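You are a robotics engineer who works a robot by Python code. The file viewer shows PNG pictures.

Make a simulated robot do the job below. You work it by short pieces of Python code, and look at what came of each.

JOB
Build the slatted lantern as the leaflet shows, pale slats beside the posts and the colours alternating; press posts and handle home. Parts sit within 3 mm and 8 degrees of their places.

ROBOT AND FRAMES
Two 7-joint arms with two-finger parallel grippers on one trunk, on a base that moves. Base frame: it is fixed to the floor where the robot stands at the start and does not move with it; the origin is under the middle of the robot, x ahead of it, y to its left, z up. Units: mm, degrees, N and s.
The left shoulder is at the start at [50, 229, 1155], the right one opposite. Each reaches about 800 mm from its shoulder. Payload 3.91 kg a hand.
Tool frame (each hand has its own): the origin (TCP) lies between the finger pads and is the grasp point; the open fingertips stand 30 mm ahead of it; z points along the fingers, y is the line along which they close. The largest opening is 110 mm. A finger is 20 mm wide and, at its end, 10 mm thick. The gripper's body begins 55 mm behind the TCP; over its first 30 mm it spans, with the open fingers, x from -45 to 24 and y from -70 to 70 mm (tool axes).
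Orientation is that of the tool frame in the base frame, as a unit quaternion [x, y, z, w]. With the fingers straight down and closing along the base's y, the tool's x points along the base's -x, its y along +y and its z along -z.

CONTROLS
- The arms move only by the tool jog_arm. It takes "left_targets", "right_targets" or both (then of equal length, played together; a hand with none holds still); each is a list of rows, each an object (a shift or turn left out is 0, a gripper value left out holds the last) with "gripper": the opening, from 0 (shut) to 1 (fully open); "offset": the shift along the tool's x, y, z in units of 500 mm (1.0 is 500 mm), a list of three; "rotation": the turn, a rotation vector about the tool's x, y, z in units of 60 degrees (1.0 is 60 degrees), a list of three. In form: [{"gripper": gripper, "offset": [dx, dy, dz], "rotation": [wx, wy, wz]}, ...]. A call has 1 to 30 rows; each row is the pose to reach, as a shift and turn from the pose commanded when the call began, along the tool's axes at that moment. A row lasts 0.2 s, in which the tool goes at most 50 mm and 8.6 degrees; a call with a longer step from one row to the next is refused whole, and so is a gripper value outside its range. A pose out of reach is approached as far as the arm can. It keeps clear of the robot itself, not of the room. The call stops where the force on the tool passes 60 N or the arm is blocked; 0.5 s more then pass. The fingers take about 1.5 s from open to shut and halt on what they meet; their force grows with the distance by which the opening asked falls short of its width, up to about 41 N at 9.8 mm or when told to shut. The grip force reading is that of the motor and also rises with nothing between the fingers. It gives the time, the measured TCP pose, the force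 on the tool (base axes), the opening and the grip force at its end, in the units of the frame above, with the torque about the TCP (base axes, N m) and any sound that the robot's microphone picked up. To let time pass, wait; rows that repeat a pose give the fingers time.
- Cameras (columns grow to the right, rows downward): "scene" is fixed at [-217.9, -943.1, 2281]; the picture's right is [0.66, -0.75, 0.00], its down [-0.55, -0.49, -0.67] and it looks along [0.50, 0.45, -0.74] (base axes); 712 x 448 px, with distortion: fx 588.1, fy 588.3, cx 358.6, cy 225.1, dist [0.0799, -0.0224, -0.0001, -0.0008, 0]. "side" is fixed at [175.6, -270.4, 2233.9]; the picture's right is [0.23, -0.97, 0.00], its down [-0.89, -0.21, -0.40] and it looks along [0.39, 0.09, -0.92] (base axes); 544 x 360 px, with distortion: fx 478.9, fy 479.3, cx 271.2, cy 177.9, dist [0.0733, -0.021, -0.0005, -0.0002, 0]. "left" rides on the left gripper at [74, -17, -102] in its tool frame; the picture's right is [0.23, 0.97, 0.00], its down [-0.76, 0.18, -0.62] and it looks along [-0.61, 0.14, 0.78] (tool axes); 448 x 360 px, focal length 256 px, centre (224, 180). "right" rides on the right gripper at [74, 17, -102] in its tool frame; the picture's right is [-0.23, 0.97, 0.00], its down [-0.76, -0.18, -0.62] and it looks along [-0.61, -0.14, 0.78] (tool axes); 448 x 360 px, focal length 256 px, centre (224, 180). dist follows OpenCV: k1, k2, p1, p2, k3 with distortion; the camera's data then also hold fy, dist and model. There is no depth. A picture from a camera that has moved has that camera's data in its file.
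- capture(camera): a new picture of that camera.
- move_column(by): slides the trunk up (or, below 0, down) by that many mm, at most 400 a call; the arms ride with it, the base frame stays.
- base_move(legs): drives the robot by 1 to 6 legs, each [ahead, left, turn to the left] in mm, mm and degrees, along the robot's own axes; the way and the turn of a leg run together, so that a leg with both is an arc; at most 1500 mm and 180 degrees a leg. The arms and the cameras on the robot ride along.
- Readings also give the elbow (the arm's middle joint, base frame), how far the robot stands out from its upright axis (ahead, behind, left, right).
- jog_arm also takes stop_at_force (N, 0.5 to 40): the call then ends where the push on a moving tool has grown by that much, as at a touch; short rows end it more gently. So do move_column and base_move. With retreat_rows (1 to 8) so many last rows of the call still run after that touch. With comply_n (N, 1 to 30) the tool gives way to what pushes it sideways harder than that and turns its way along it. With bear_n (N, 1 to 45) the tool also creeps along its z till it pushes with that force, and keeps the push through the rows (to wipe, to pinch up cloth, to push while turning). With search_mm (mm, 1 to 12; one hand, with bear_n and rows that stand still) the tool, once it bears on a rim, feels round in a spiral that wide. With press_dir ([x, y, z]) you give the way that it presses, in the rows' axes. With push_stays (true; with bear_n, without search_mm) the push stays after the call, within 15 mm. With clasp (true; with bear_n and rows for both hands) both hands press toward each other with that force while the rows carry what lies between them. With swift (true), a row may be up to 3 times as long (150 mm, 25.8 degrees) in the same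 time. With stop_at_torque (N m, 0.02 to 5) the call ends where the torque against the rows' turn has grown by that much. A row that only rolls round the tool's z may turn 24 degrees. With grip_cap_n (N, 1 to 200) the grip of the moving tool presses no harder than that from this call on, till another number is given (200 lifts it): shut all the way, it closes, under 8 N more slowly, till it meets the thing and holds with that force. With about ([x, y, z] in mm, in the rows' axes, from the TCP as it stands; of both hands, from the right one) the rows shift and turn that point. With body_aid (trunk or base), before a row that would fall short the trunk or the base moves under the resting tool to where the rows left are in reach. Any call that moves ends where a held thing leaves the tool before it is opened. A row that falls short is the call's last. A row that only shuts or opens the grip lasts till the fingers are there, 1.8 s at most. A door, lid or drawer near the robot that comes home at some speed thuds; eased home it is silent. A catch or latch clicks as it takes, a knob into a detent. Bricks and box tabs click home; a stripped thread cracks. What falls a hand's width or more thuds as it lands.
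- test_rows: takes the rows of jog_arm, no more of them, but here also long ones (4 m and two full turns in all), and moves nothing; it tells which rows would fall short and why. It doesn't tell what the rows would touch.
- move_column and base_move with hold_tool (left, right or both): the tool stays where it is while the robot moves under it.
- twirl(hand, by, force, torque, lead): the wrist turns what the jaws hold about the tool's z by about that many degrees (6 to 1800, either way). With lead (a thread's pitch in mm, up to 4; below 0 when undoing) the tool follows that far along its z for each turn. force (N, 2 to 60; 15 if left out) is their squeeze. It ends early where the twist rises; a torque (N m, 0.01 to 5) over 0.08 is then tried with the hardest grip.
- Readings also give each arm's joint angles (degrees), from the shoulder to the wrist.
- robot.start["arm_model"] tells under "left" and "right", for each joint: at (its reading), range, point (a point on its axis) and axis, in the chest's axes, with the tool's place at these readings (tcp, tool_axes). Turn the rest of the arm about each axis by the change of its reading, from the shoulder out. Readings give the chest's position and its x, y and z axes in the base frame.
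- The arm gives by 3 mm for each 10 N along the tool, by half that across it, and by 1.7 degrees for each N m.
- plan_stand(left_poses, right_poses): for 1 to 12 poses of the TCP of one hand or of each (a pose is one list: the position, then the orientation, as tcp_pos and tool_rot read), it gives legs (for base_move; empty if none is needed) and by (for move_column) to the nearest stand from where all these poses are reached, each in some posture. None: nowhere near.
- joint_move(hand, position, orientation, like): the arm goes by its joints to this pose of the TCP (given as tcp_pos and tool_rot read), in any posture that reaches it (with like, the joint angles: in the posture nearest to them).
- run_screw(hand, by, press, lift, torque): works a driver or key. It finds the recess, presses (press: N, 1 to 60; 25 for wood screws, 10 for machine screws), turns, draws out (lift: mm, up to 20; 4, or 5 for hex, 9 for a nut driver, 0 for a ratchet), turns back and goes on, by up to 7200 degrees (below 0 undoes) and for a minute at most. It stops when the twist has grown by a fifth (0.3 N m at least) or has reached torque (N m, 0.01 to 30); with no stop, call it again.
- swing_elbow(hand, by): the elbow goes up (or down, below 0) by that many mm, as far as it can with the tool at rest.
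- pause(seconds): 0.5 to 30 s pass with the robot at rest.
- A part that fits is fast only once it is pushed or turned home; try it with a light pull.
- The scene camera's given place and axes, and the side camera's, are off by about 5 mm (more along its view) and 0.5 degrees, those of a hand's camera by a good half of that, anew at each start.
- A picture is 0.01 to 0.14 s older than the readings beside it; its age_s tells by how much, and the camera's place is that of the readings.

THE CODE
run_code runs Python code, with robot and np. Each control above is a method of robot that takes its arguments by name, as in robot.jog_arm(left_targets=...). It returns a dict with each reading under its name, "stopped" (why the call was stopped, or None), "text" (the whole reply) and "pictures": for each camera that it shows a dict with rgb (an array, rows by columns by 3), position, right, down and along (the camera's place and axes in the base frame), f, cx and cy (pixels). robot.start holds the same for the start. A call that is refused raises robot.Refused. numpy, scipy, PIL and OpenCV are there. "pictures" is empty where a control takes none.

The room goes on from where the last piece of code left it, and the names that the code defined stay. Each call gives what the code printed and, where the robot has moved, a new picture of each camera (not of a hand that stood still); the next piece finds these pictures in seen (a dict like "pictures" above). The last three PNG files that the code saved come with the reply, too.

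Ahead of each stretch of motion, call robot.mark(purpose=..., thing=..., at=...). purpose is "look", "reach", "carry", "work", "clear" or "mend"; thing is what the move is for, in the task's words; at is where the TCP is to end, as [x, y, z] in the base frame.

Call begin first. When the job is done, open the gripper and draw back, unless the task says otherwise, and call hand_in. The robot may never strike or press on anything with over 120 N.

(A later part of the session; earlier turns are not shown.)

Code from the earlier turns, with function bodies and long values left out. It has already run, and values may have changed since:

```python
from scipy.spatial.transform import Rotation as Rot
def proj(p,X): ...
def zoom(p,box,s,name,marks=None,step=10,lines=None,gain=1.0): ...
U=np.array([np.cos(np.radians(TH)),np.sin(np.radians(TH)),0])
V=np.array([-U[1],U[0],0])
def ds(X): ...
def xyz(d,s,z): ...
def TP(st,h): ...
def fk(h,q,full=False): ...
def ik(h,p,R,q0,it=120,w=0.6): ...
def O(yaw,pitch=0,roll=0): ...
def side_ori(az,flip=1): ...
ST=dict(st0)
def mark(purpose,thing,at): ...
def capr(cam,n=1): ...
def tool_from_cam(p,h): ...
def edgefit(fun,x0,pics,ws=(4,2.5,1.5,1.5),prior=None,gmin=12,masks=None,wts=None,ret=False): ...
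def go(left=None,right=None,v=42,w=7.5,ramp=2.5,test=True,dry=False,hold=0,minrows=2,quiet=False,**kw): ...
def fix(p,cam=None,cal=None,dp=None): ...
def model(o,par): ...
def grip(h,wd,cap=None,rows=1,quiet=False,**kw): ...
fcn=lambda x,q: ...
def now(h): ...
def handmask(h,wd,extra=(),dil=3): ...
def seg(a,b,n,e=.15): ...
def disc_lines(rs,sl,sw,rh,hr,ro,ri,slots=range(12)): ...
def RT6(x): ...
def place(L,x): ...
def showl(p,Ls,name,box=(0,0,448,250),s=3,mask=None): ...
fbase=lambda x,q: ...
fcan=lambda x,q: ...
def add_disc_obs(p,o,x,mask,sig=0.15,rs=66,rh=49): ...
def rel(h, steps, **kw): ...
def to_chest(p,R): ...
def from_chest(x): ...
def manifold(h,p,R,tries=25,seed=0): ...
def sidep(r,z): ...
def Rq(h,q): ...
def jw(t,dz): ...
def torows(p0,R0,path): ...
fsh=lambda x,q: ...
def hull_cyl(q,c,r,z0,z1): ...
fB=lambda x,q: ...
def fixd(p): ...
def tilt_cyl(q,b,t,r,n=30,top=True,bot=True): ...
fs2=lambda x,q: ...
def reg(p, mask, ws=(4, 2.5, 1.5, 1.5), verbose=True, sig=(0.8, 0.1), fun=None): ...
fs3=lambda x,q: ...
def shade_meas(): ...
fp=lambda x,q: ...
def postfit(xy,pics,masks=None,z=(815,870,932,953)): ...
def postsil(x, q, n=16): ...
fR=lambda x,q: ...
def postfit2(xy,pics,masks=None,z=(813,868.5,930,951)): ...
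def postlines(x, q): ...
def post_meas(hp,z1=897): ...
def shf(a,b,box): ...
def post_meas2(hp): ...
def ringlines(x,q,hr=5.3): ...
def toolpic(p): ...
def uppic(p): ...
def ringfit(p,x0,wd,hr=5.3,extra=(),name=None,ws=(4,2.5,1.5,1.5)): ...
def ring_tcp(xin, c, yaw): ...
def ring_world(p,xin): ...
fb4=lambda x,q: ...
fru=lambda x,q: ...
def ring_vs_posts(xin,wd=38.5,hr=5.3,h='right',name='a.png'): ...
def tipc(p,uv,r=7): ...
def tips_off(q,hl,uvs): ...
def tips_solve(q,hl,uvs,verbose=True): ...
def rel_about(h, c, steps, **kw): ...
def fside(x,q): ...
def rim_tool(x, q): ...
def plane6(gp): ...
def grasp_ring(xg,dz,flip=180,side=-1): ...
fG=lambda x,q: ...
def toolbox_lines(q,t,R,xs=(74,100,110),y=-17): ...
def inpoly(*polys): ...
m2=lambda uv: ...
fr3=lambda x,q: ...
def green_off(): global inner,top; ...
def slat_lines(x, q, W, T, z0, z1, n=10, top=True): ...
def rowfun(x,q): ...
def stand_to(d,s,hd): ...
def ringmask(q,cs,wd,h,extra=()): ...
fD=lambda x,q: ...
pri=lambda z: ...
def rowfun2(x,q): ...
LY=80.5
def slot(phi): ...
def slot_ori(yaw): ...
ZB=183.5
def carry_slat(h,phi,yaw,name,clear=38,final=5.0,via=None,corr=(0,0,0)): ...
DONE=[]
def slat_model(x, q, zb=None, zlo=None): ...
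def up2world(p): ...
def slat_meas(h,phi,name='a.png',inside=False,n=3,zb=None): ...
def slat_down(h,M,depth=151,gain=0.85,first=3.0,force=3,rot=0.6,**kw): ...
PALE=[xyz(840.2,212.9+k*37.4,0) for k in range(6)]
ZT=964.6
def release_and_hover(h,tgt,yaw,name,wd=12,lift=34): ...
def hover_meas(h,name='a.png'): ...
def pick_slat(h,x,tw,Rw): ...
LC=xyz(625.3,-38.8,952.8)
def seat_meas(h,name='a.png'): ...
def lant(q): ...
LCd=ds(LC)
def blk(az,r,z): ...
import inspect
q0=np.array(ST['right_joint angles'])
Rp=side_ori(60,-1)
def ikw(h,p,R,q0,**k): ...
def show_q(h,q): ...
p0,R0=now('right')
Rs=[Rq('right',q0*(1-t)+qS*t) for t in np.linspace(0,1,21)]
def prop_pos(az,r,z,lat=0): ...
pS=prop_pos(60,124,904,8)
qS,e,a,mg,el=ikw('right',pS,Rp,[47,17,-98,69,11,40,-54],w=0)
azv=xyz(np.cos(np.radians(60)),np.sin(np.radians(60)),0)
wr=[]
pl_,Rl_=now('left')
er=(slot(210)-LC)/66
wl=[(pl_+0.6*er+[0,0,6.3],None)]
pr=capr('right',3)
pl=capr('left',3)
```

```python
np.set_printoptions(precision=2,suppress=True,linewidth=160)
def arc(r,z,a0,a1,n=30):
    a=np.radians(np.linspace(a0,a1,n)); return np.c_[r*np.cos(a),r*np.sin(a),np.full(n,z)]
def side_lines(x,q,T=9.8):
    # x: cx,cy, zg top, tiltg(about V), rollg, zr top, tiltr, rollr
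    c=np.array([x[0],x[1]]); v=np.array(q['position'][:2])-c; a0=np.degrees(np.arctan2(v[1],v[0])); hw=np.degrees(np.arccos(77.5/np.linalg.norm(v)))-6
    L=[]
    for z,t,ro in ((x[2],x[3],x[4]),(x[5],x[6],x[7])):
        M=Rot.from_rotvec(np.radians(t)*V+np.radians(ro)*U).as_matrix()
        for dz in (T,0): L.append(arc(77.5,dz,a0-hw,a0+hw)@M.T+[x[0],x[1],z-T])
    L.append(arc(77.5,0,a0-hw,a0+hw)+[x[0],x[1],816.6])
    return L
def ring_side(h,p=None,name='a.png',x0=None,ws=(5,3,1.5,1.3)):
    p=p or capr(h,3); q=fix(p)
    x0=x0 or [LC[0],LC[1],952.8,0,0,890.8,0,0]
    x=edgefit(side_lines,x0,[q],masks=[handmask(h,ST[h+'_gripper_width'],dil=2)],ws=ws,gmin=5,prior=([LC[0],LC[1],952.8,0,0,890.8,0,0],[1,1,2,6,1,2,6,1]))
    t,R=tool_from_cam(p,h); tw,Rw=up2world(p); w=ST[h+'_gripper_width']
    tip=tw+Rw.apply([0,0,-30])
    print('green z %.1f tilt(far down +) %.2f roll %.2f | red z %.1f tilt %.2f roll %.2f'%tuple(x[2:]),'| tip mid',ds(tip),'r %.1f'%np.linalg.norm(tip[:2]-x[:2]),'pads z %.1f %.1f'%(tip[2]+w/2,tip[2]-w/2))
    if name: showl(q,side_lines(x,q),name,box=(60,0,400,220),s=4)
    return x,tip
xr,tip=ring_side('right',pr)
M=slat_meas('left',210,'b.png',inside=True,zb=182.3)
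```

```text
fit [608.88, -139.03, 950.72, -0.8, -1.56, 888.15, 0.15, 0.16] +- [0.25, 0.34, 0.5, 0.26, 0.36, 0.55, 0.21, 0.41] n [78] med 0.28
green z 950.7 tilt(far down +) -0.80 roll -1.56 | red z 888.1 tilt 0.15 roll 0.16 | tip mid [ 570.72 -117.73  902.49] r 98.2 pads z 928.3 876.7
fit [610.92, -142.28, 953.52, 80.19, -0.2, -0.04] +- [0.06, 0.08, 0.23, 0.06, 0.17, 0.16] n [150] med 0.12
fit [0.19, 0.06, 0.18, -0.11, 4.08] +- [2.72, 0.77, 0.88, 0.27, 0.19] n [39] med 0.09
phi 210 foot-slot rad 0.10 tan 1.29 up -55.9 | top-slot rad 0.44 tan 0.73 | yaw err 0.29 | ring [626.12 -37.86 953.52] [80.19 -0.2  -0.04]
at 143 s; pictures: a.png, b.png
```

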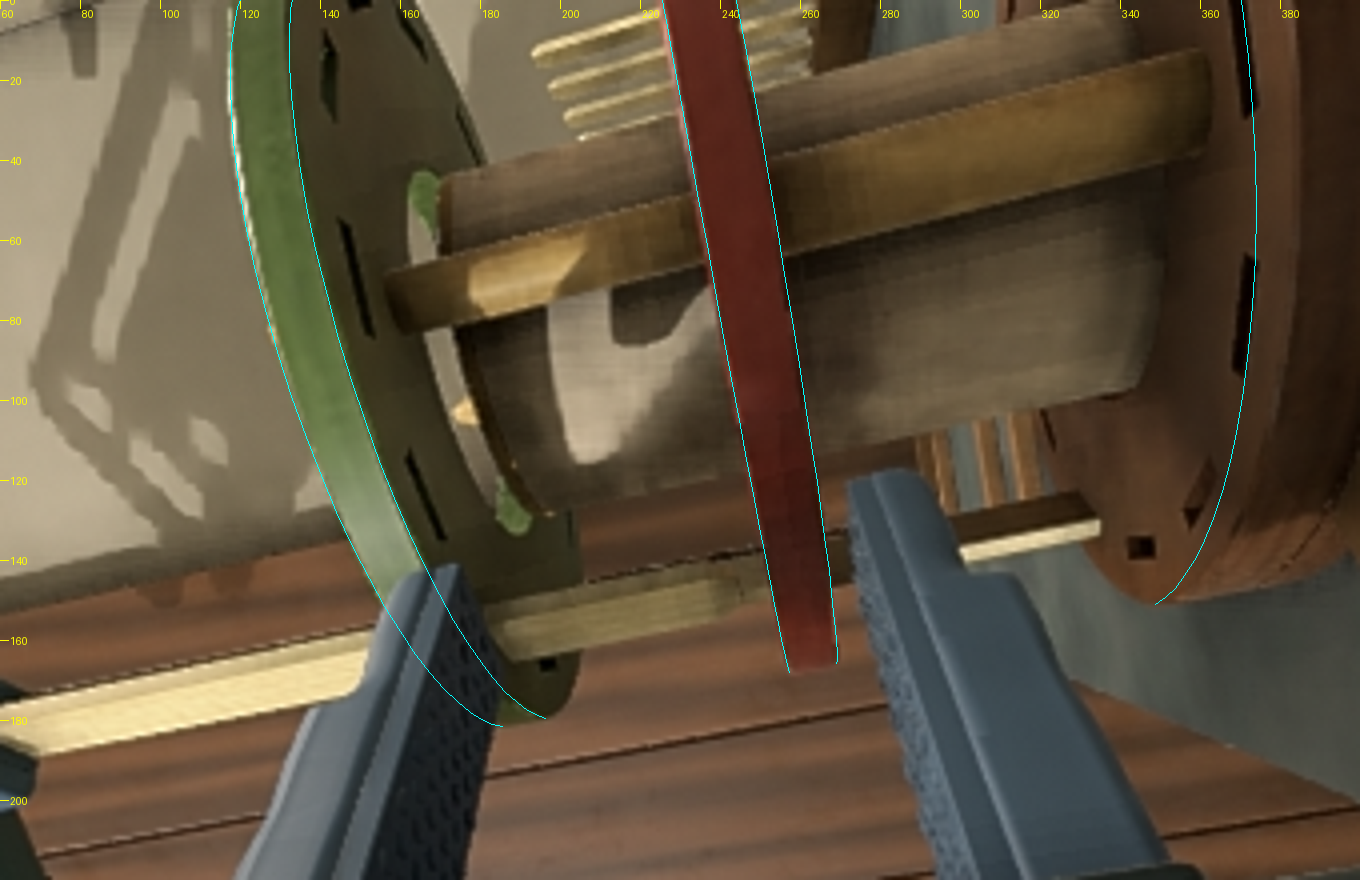

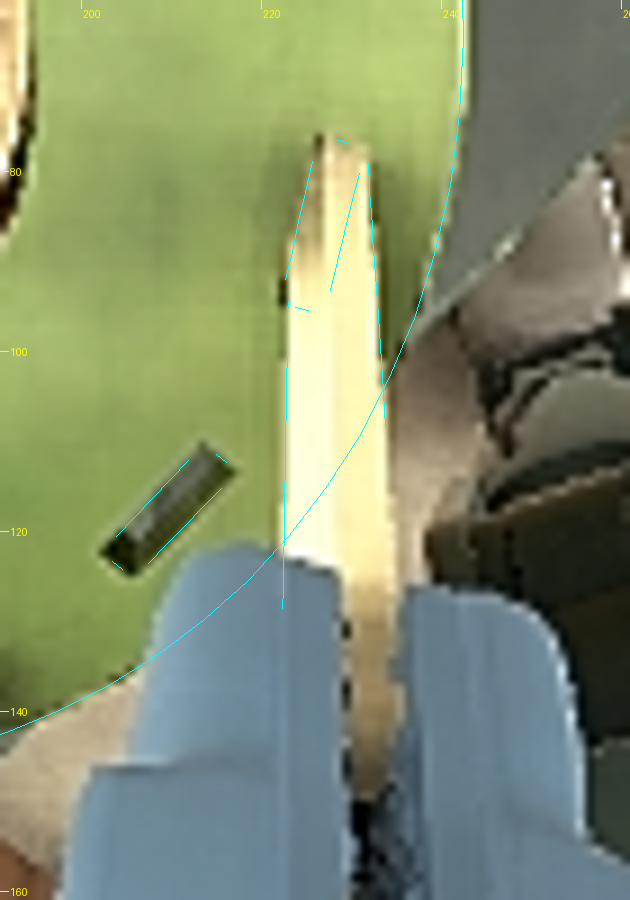

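```python
def side_lines(x,q,T=9.8):
    c=np.array([x[0],x[1]]); v=np.array(q['position'][:2])-c; a0=np.degrees(np.arctan2(v[1],v[0])); hw=np.degrees(np.arccos(77.5/np.linalg.norm(v)))-6
    L=[]
    for z,t in ((x[2],x[3]),(x[4],x[5])):
        M=Rot.from_rotvec(np.radians(t)*V).as_matrix()
        for dz in (T,0): L.append(arc(77.5,dz,a0-hw,a0+hw,44)@M.T+[x[0],x[1],z-T])
    return L
def ring_side(h,p=None,name='a.png',t0=(0,0),ws=(4,2.5,1.5,1.3),dz=0,ex=()):
    p=p or capr(h,3); q=fix(p)
    x0=[LC[0],LC[1],952.8+dz,t0[0],890.8+dz,t0[1]]
    x=edgefit(side_lines,x0,[q],masks=[handmask(h,ST[h+'_gripper_width'],ex,dil=1)],ws=ws,gmin=4,prior=([LC[0],LC[1],952.8,0,890.8,0],[.7,.7,2,6,2,6]))
    tw,Rw=up2world(p); w=ST[h+'_gripper_width']; tip=tw+Rw.apply([0,0,-30])
    print('green z %.1f tilt(far down +) %.2f | red z %.1f tilt %.2f'%tuple(x[2:]),'| tip r %.1f'%np.linalg.norm(tip[:2]-x[:2]),'| under gaps g %.1f r %.1f | over gaps g %.1f r %.1f'%(x[2]-9.8-(tip[2]+w/2+FT),x[4]-9.8-(tip[2]-w/2),tip[2]+w/2-x[2],tip[2]-w/2-FT-x[4]))
    if name:
        fl=[tw+Rw.apply(np.array([[a,sg*(w/2+b),-30] for a,b in((-10,0),(10,0),(10,FT),(-10,FT),(-10,0))])) for sg in(-1,1)]
        showl(q,side_lines(x,q)+fl,name,box=(80,0,340,200),s=5)
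    return x,tip
FT=10.0
xr,tip=ring_side('right',pr)
```

```text
fit [610.35, -134.94, 954.44, -1.08, 887.79, 0.26] +- [0.38, 0.88, 0.36, 0.23, 0.05, 0.08] n [106] med 0.22
green z 954.4 tilt(far down +) -1.08 | red z 887.8 tilt 0.26 | tip r 102.2 | under gaps g 6.3 r 1.3 | over gaps g -26.1 r -21.1
at 143 s; pictures: a.png
```

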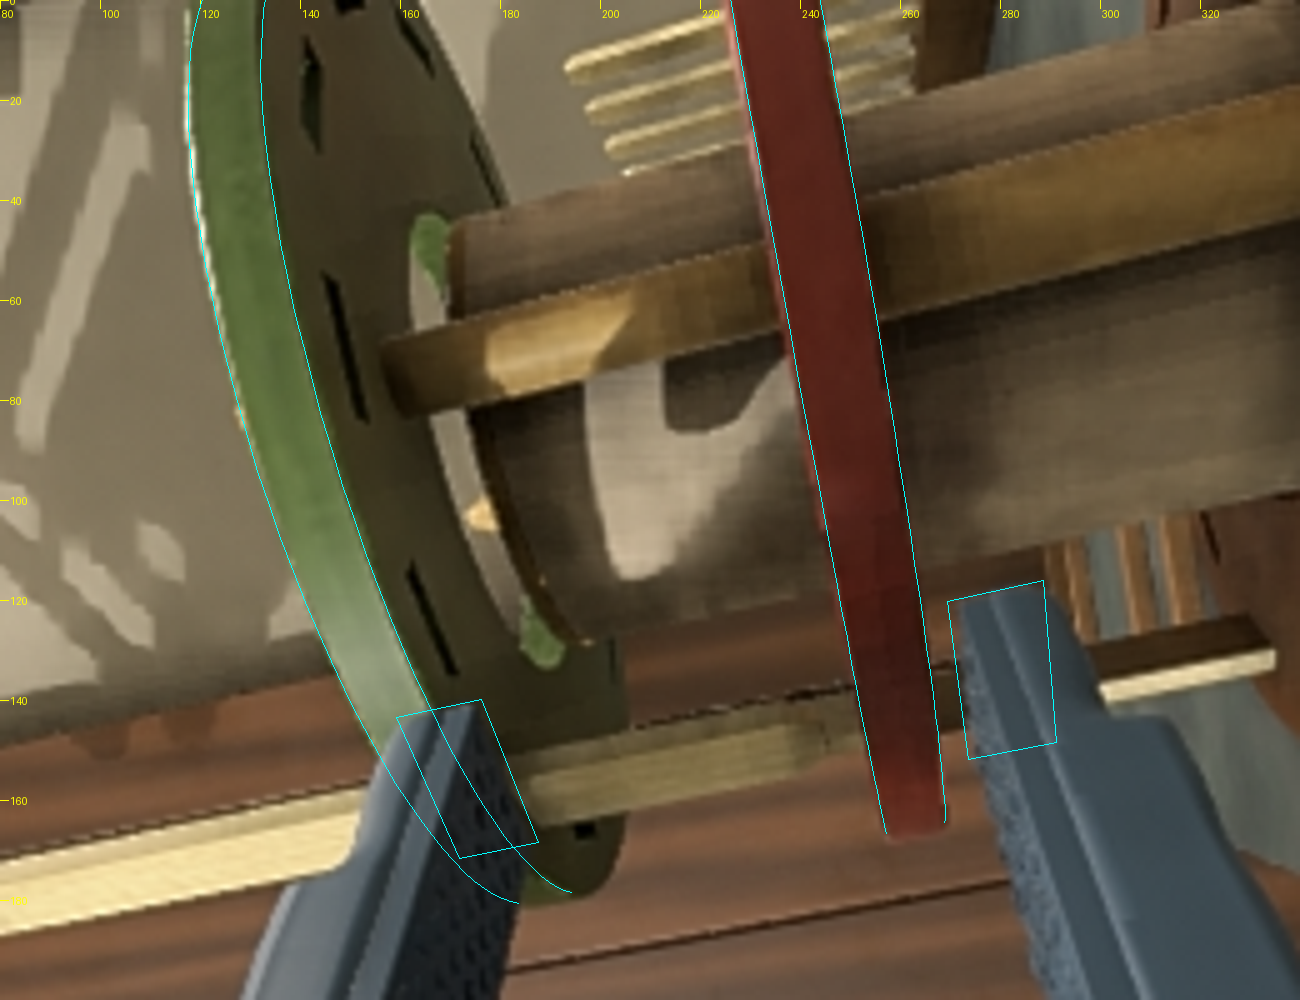

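```python
def sl2(x,q):
    v=np.array(q['position'][:2])-LC[:2]; a0=np.degrees(np.arctan2(v[1],v[0])); hw=np.degrees(np.arccos(77.5/np.linalg.norm(v)))-6
    L=[]
    for z,t,T in ((x[2],x[3],x[6]),(x[4],x[5],x[7])):
        M=Rot.from_rotvec(np.radians(t)*V).as_matrix()
        for dz in (T,0): L.append(arc(77.5,dz,a0-hw,a0+hw,44)@M.T+[x[0],x[1],z-T])
    # slots on the underside of the green ring
    M=Rot.from_rotvec(np.radians(x[3])*V).as_matrix()@Rot.from_euler('z',LY,degrees=True).as_matrix()
    L+=[l@M.T+[x[0],x[1],x[2]-x[6]] for l in disc_lines(66,16.8,4.6,49,0,0,0,slots=(5,6,7))]
    return L
q=fix(pr)
x=edgefit(sl2,[LC[0],LC[1],952,0,889,0,9.3,9.3],[q],masks=[handmask('right',52,dil=1)],ws=(4,2.5,1.5,1.3),gmin=4,prior=([LC[0],LC[1],952.8,0,890.8,0,9.5,9.5],[.3,.3,2,6,2,6,2,2]))
showl(q,sl2(x,q),'a.png',box=(80,0,340,200),s=5)
print(LC, up2world(pr)[0], now('right')[0], ST['right_tcp_pos'])
```

```text
fit [610.09, -142.85, 950.32, 0.62, 888.46, -0.18, 9.21, 10.04] +- [0.3, 0.46, 0.23, 0.11, 0.09, 0.09, 0.1, 0.1] n [135] med 0.27
[ 609.95 -143.07  952.8 ] [ 523.81 -234.87  902.39] [ 524.01 -234.44  903.24] [524.2, -234.0, 904.1]
at 143 s; pictures: a.png
```

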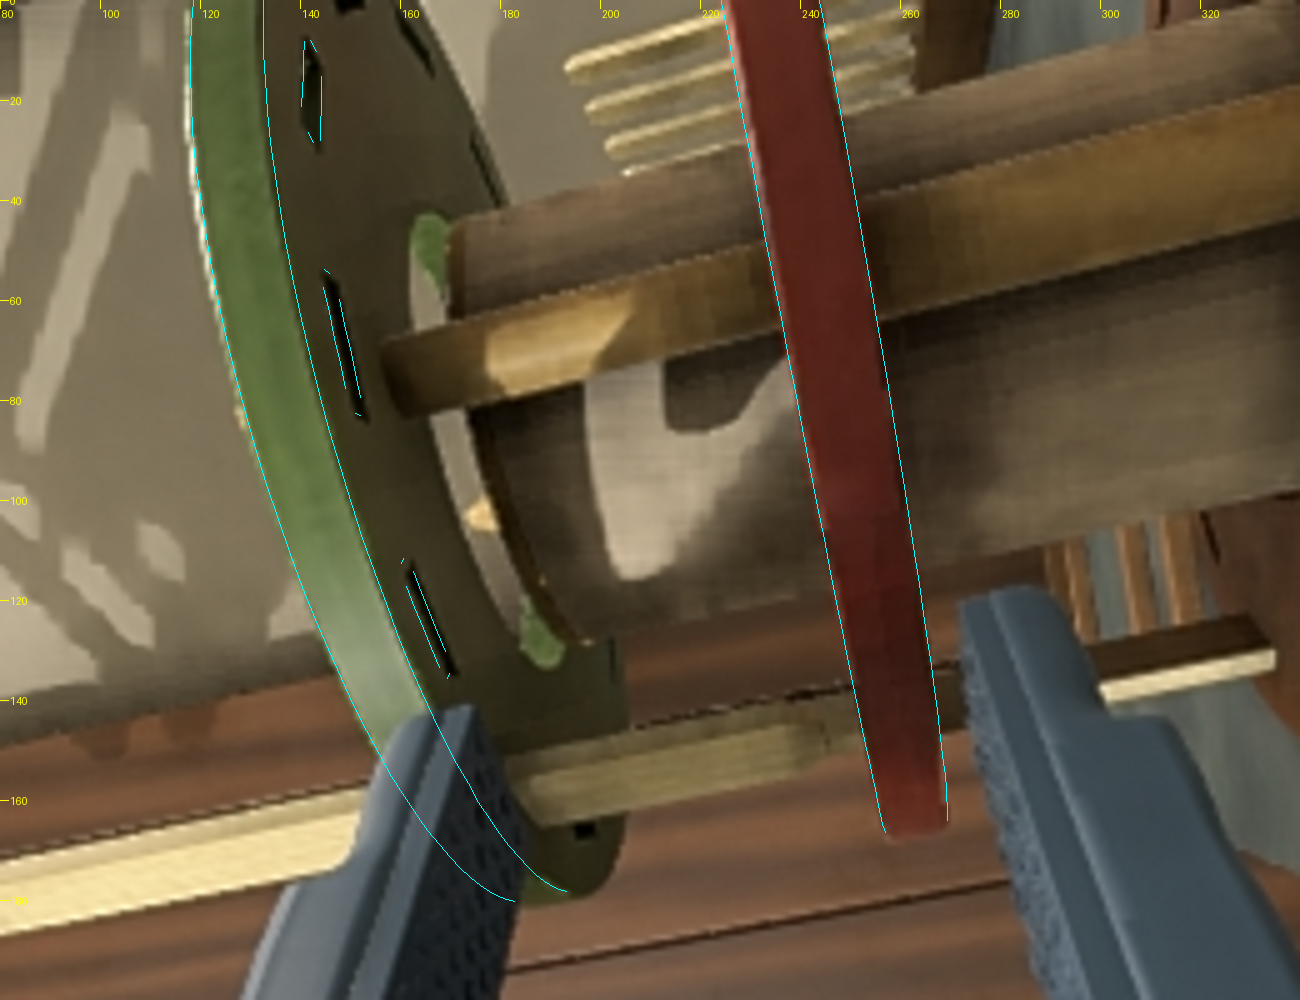

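```python
rel('right',[(azv*27.5+[0,0,0.3],)],v=12,ramp=1.5)
pr=capr('right',2); zoom(pr,(60,0,400,240),4,'a.png',step=20)
```

```text
t=143.6 right dsz [ 570.26 -120.27  904.13] ypr [150.18   0.01 -90.18] F [0.9, 0.8, 0.6] T [-0.01, 0.0, -0.04] w 51.6 gf 0.0 q [39.0, 18.3, -85.7, 69.6, -7.1, 39.6, -44.1] elbow [ 239. -401. 1047.]
["right joints allow a turn about the tool's z of: [250.0, -150.0]"]
at 144 s; pictures: scene, right, side, a.png
```

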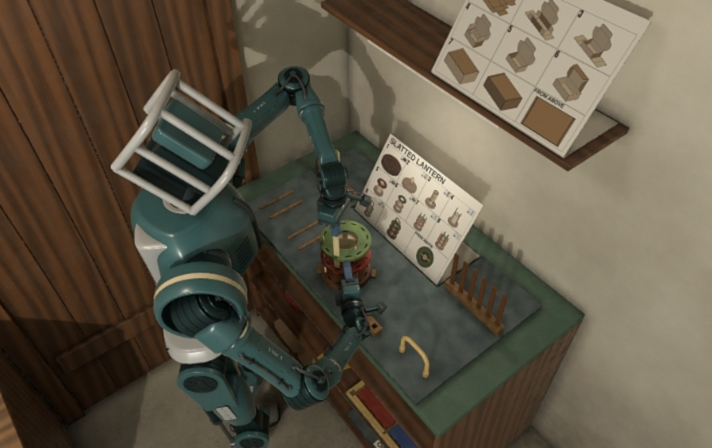

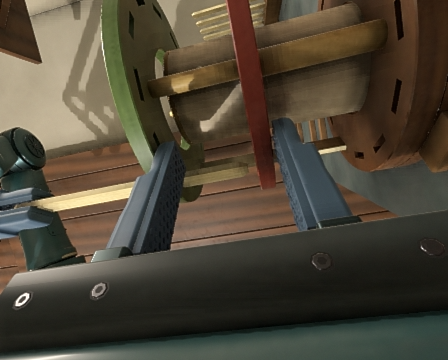

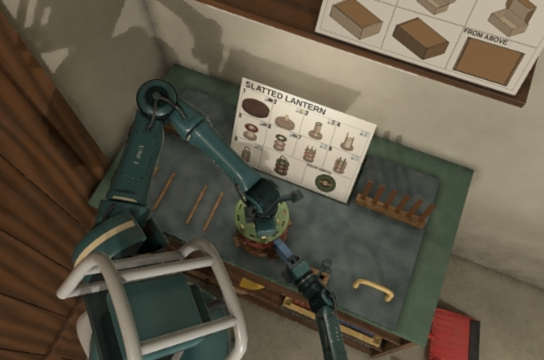

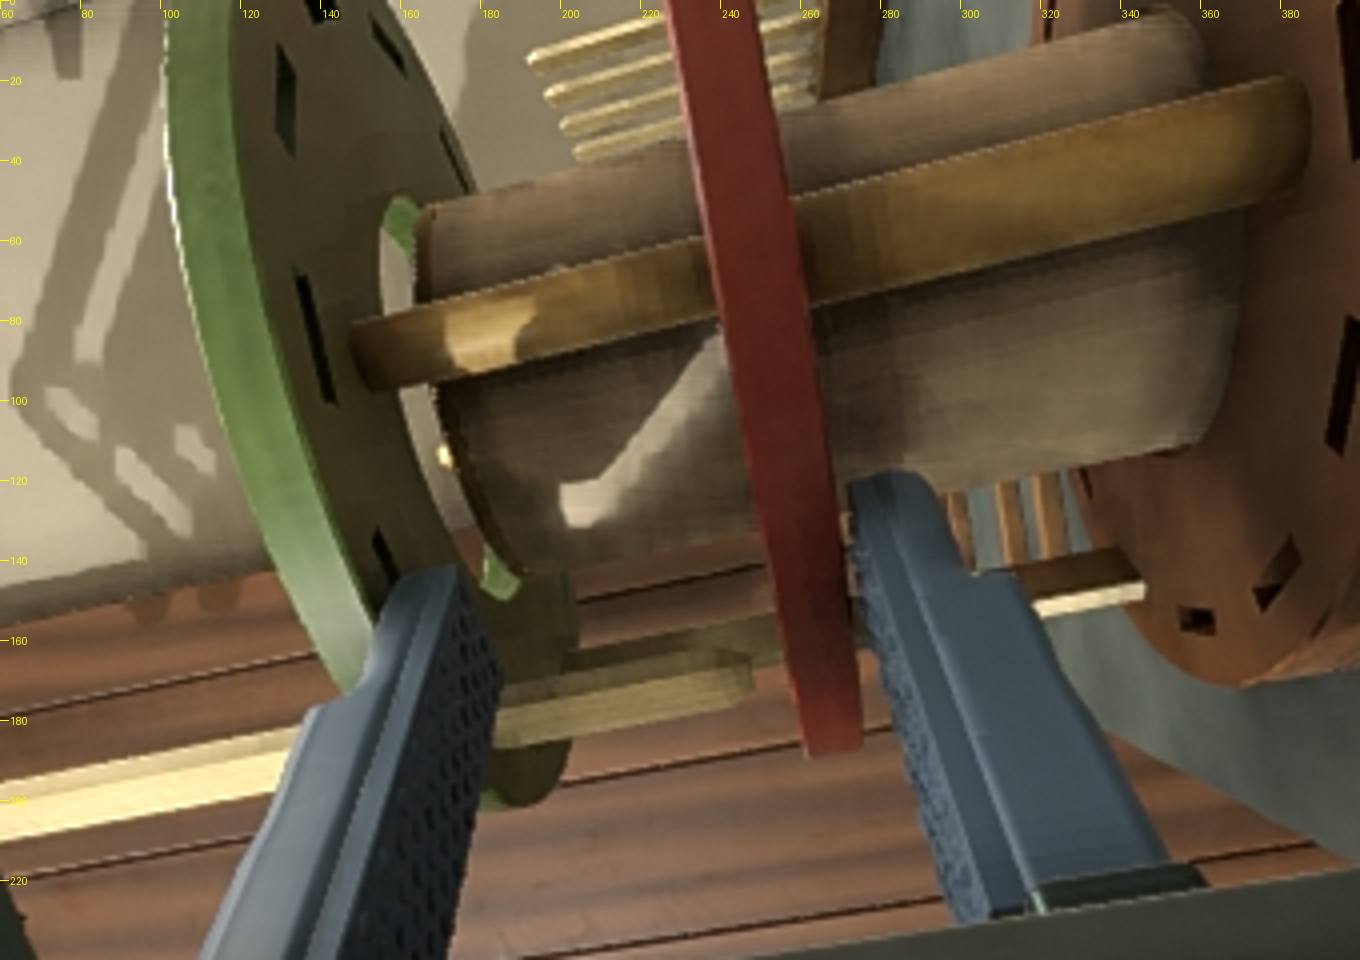

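```python
mark('carry','pale slat',slot(210)+[0,0,33])
p,R=now('left'); sft=-0.45*M['et']-0.15*M['er']
r=go(left=[(p+sft+[0,0,-2.5],R),(p+sft+[0,0,-(152.3-55.9)],R)],v=7,ramp=1,stop_at_force=3.5)
p2,_=now('left'); print('foot depth',55.9+p[2]-p2[2])
pr=capr('right',2); zoom(pr,(0,0,448,260),3,'b.png',step=20)
seat_meas('left')
```

```text
t=148.4 left dsz [568.48 -71.08 985.25] ypr [120.16   0.27  -0.12] F [-1.0, -0.6, 0.9] T [0.02, -0.01, -0.01] w 2.7 gf 41.3 q [96.2, 39.4, -119.3, 121.4, -99.8, 65.9, 53.7] elbow [ 661.  187. 1298.]
STOPPED stopped in row 15 (left hand): the force on the tool changed by as much as was asked; the commanded pose now lies on the row's line, as far along as the tool got
["left joints allow a turn about the tool's z of: [220.0, -120.0]", "stopped in row 15 (left hand): the force on the tool changed by as much as was asked; the commanded pose now lies on the row's line, as far along as the tool got"]
foot depth 149.50655378961517
fit [611.14, -142.32, 954.56, 80.29, -0.62, 0.3] +- [0.06, 0.07, 0.17, 0.08, 0.15, 0.22] n [80] med 0.18
ring [626.35 -37.87 954.56] [80.29 -0.62  0.3 ] fingertips above ring 1.6
at 148 s; pictures: scene, left, side, b.png, a.png
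```

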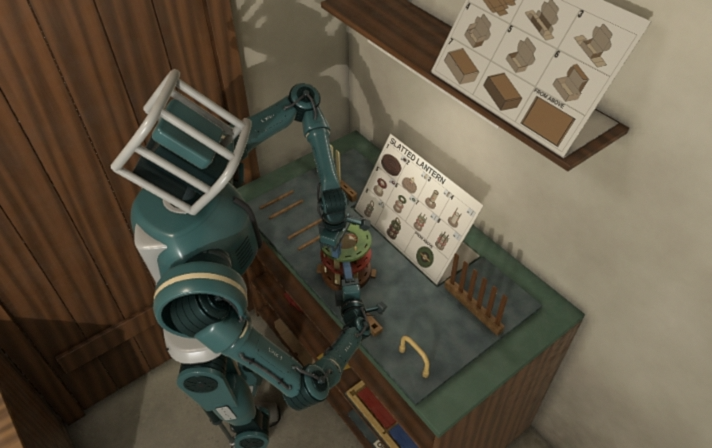

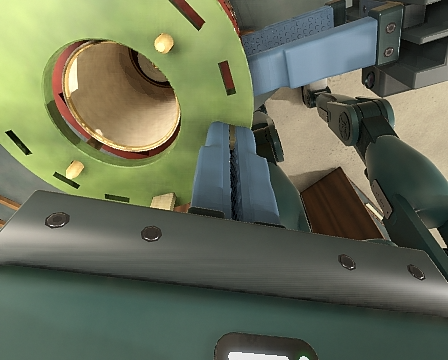

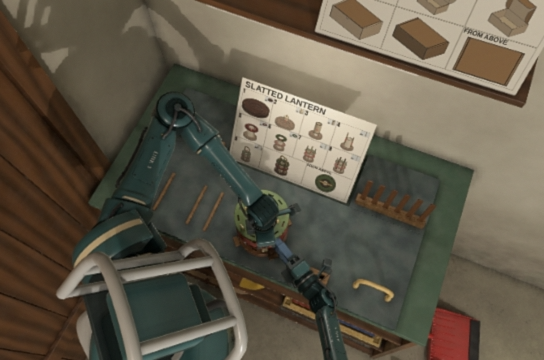

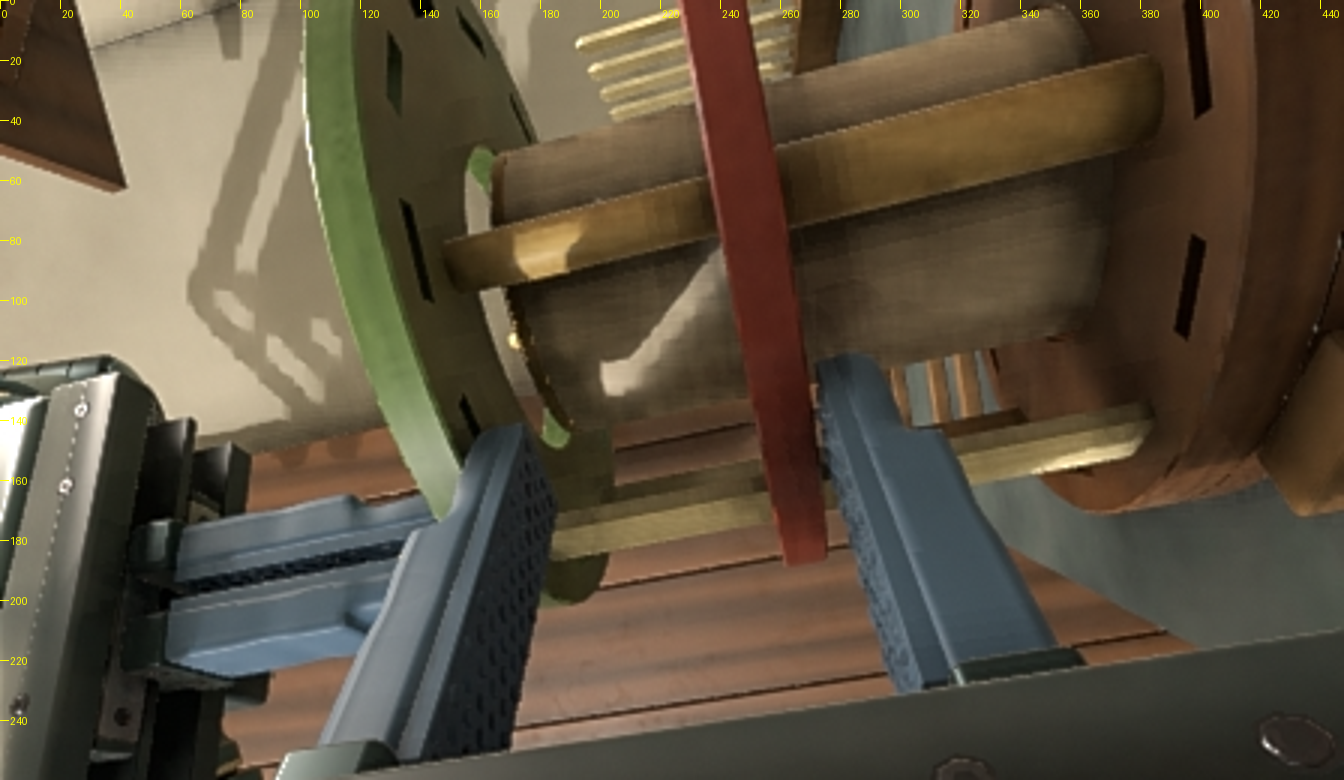

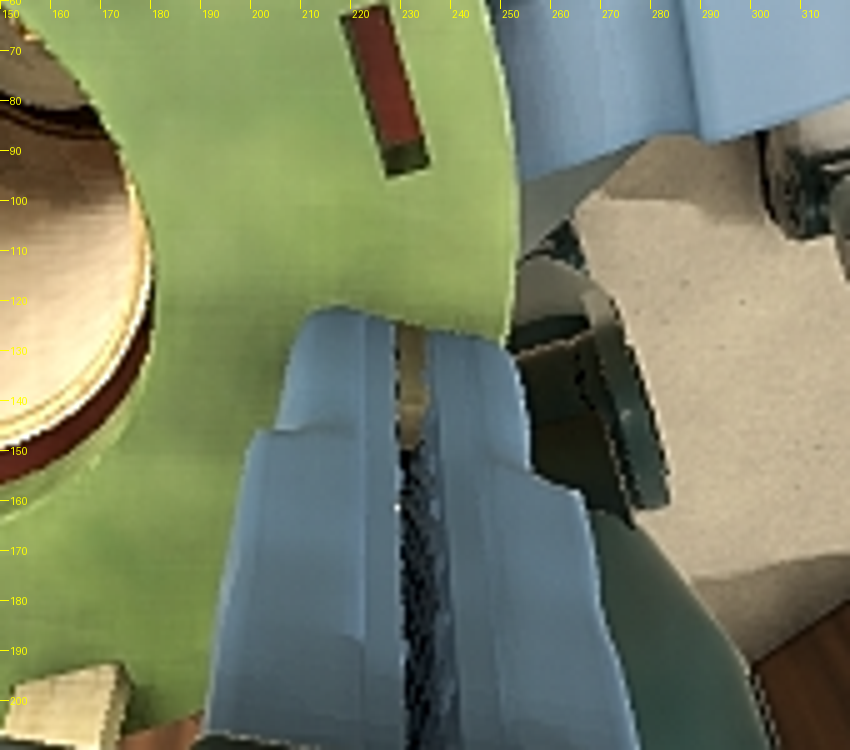

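```python
DONE.append(210)
def release_and_hover(h,tgt,yaw,name,wd=12,lift=34,other=None,nxt=None):
    p,R=now(h); mark('clear',name,p+[0,0,lift])
    grip(h,wd,quiet=True)
    if tgt is None: return
    mark('reach',nxt or name,tgt+[0,0,ZT+12])
    Rt=O(yaw); a={h:[(p+[0,0,lift+10],None,wd,12),(tgt+[0,0,1028],Rt,20,14),(tgt+[0,0,1003],Rt,20)]}
    if other is not None: a['left' if h=='right' else 'right']=other
    return go(**a,v=44,w=7.5)
def pick_slat(h,x,tw,Rw):
    d=Rw.apply([x[0],x[1]+0.5*x[2],0]); z=now(h)[0][2]
    rel(h,[([d[0],d[1],-8],None,20),([d[0],d[1],ZT+12.0-z],None,14)],v=16,ramp=1.5,quiet=True)
    r=grip(h,0,200); assert 1.5<ST[h+'_gripper_width']<5
    global ZB; ZB=now(h)[0][2]-792.4; ZB=0.6*ZB+0.4*184.2; print('ZB',ZB)
pp,RR=now('right')
oth=[(pp-azv*17,None,None,3),(pp-azv*17+[0,0,23.3],None,None,3),(pp+[0,0,23.3],None)]
print(PALE[2])
r=release_and_hover('left',PALE[2],90,'pale slat',other=oth)
hv=hover_meas('left'); print(hv[:2])
pr=capr('right',2); zoom(pr,(60,0,400,240),4,'b.png',step=20)
```

```text
[876.54 142.79   0.  ]
t=152.5 left dsz [ 840.59  286.34 1002.17] ypr [89.57  0.21  0.12] F [0.3, -0.6, 0.3] T [0.04, 0.01, -0.04] w 19.7 gf 0.0 q [98.0, 78.7, -118.5, 71.9, -81.6, 71.1, -68.3] elbow [ 571.  375. 1288.]
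t=152.5 right dsz [ 569.43 -120.06  927.78] ypr [150.12   0.03 -90.15] F [-0.2, -0.2, 0.3] T [0.01, 0.0, -0.02] w 51.6 gf 0.1 q [40.3, 20.3, -85.6, 74.7, -7.6, 36.6, -42.0] elbow [ 238. -412. 1059.]
["left joints allow a turn about the tool's z of: [100.0, -240.0]", "right joints allow a turn about the tool's z of: [250.0, -160.0]"]
fit [1.08, 0.78, -2.78] +- [0.14, 0.08, 0.18] n [40] med 0.13
(array([ 1.08,  0.78, -2.78]), 40)
at 153 s; pictures: scene, right, left, side, a.png, b.png
```

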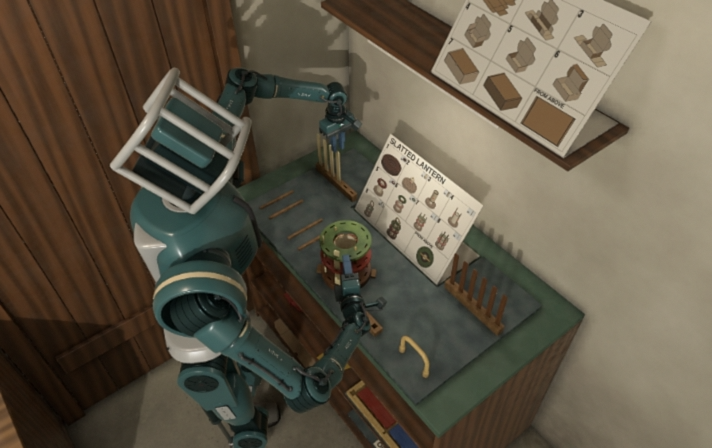

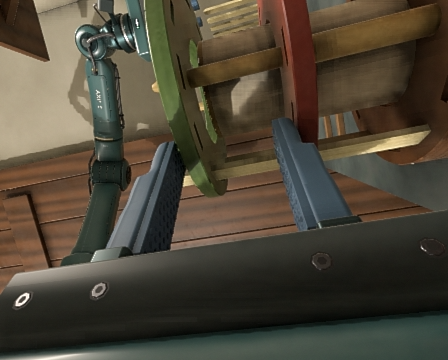

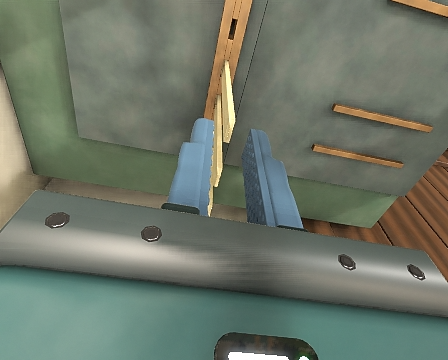

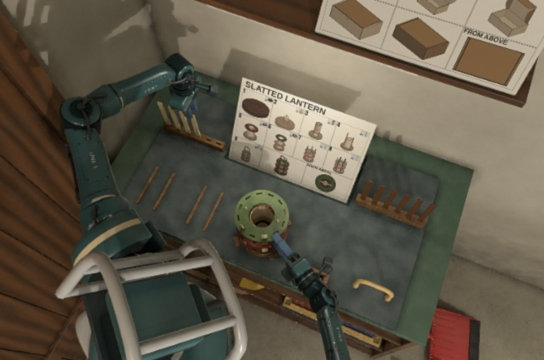

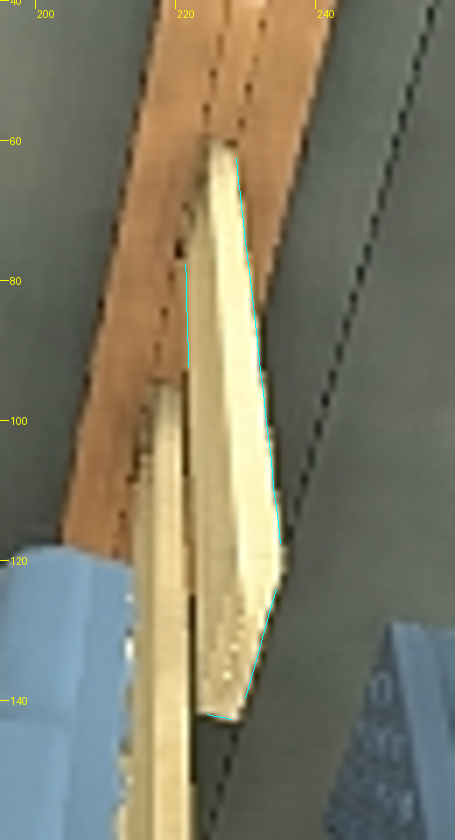

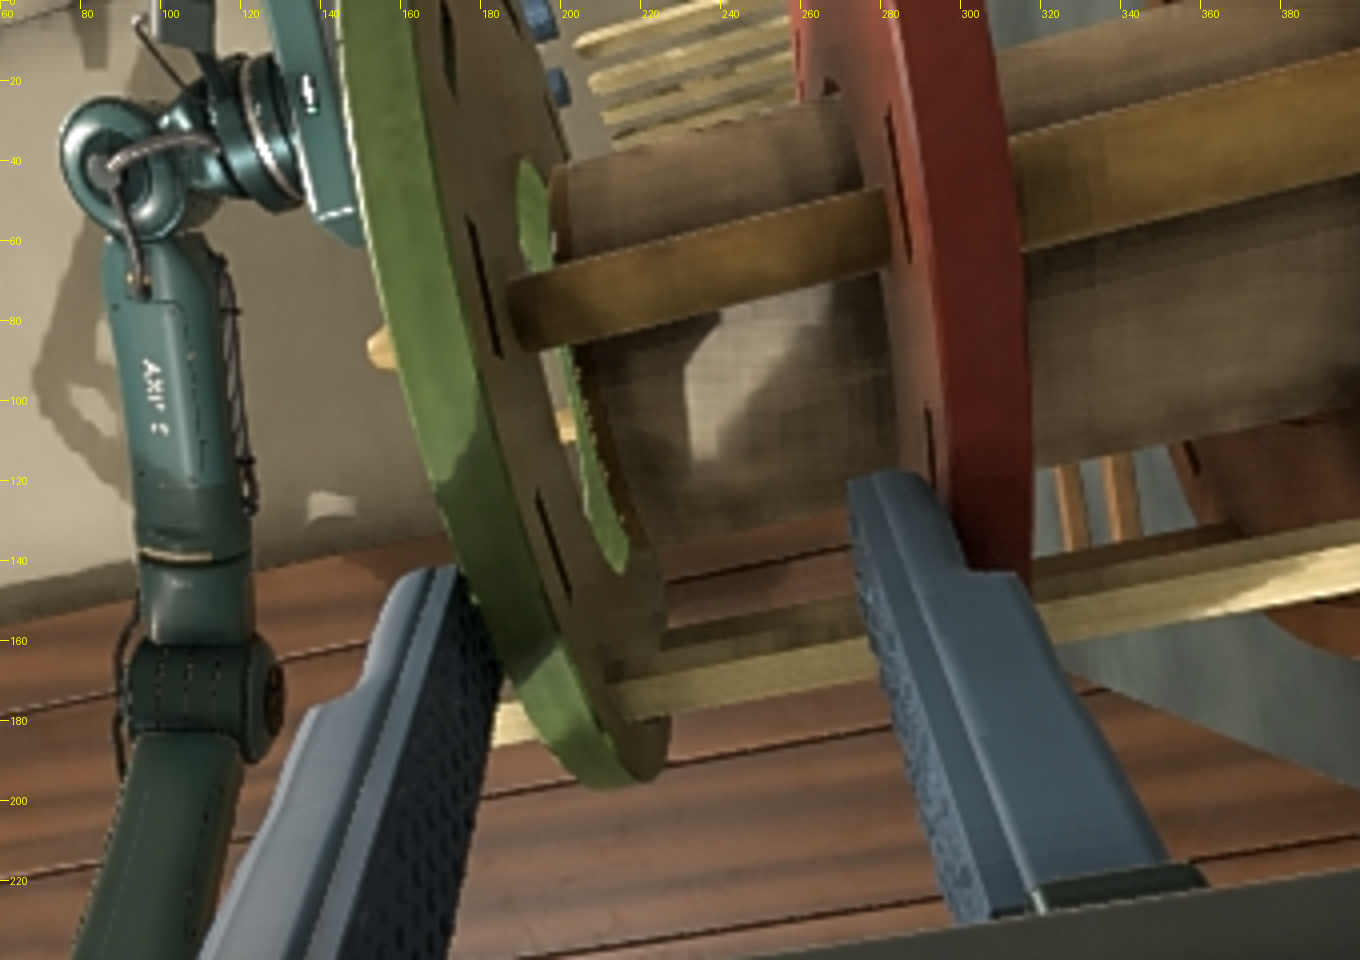

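```python
def prop_mask(h,q):
    # outline of the other (steadying) hand's fingers in picture q
    o='left' if h=='right' else 'right'; t,R=TP(ST,o); w=ST[o+'_gripper_width']
    return [proj(q,t+R.apply(np.array([[x,sg*(w/2+y),z] for x in(-12,12) for y in(-1,20) for z in(32,-60)]))) for sg in(-1,1)]
src=inspect.getsource(slat_meas).replace("m=handmask(h,3,ex,dil=2)","m=handmask(h,3,ex+(prop_mask(h,q) if PROP else []),dil=2)")
exec(src)
src2=inspect.getsource(seat_meas).replace("handmask(h,3,ex)","handmask(h,3,ex+(prop_mask(h,q) if PROP else []))")
exec(src2)
SRC={'slat_meas':src,'seat_meas':src2}
PROP=True
pick_slat('left',hv[0],hv[2],hv[3])
r=carry_slat('left',330,60,'pale slat')
M=slat_meas('left',330)
```

```text
t=154.2 left dsz [840.75 287.62 977.13] ypr [89.57  0.13  0.04] F [0.5, -0.4, -0.6] T [-0.04, -0.05, 0.0] w 2.7 gf 41.3 q [94.1, 77.1, -119.1, 69.9, -79.8, 66.8, -69.2] elbow [ 575.  369. 1283.]
["left joints allow a turn about the tool's z of: [100.0, -240.0]"]
ZB 184.52051031937373
t=157.8 left dsz [ 684.98  -71.58 1141.14] ypr [60.57  0.05  0.05] F [-0.2, 0.1, 0.7] T [0.0, 0.04, 0.02] w 2.6 gf 41.1 q [111.1, 45.4, -108.6, 103.4, -76.3, 83.6, -34.0] elbow [ 641.  226. 1358.]
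["left joints allow a turn about the tool's z of: [140.0, -210.0]"]
fit [611.09, -142.73, 953.48, 80.17, -0.36, 0.06] +- [0.08, 0.11, 0.36, 0.08, 0.24, 0.19] n [156] med 0.14
fit [0.31, -0.04, 0.04, 0.03, 4.13] +- [0.16, 0.12, 0.77, 0.22, 0.12] n [45] med 0.1
phi 330 foot-slot rad 1.73 tan 1.28 up 3.9 | top-slot rad 1.83 tan 1.09 | yaw err 0.74 | ring [626.37 -38.27 953.48] [80.17 -0.36  0.06]
at 158 s; pictures: scene, left, side, a.png
```

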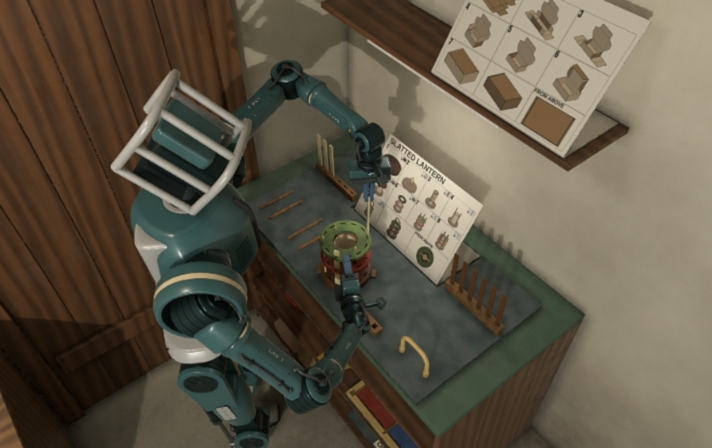

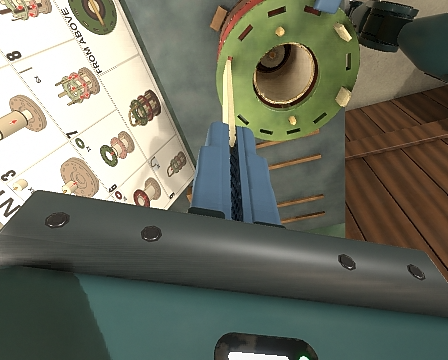

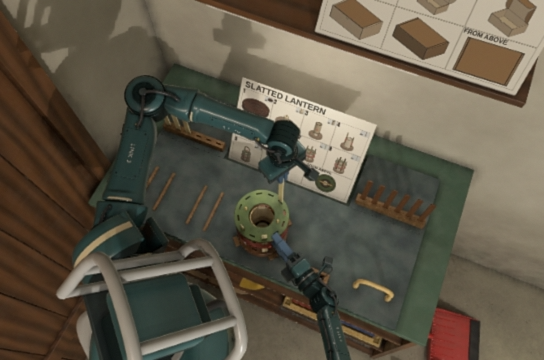

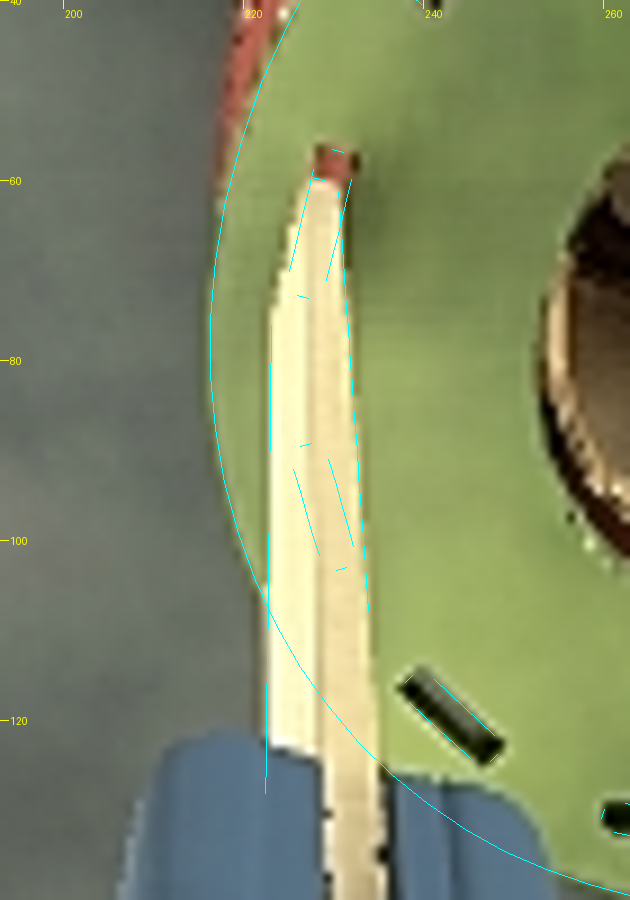

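```python
d=slat_down('left',M,depth=153,force=3.5)
pr=capr('right',2); zoom(pr,(0,0,448,260),3,'b.png',step=20)
seat_meas('left')
```

```text
t=165.1 left dsz [683.74 -72.42 986.92] ypr [60.03  0.02  0.06] F [-0.2, 0.7, 1.2] T [0.02, 0.0, 0.02] w 2.6 gf 40.8 q [94.5, 42.5, -115.8, 101.0, -90.9, 67.1, -31.5] elbow [ 657.  207. 1293.]
STOPPED stopped in row 24 (left hand): the force on the tool changed by as much as was asked; the commanded pose now lies on the row's line, as far along as the tool got
["left joints allow a turn about the tool's z of: [140.0, -200.0]", "stopped in row 24 (left hand): the force on the tool changed by as much as was asked; the commanded pose now lies on the row's line, as far along as the tool got"]
foot below ring top: 150.3
fit [611.47, -143.63, 952.09, 80.24, 0.17, 0.01] +- [0.09, 0.13, 0.26, 0.07, 0.12, 0.14] n [89] med 0.15
ring [626.89 -39.1  952.09] [80.24  0.17  0.01] fingertips above ring 5.6
at 165 s; pictures: scene, left, side, b.png, a.png
```

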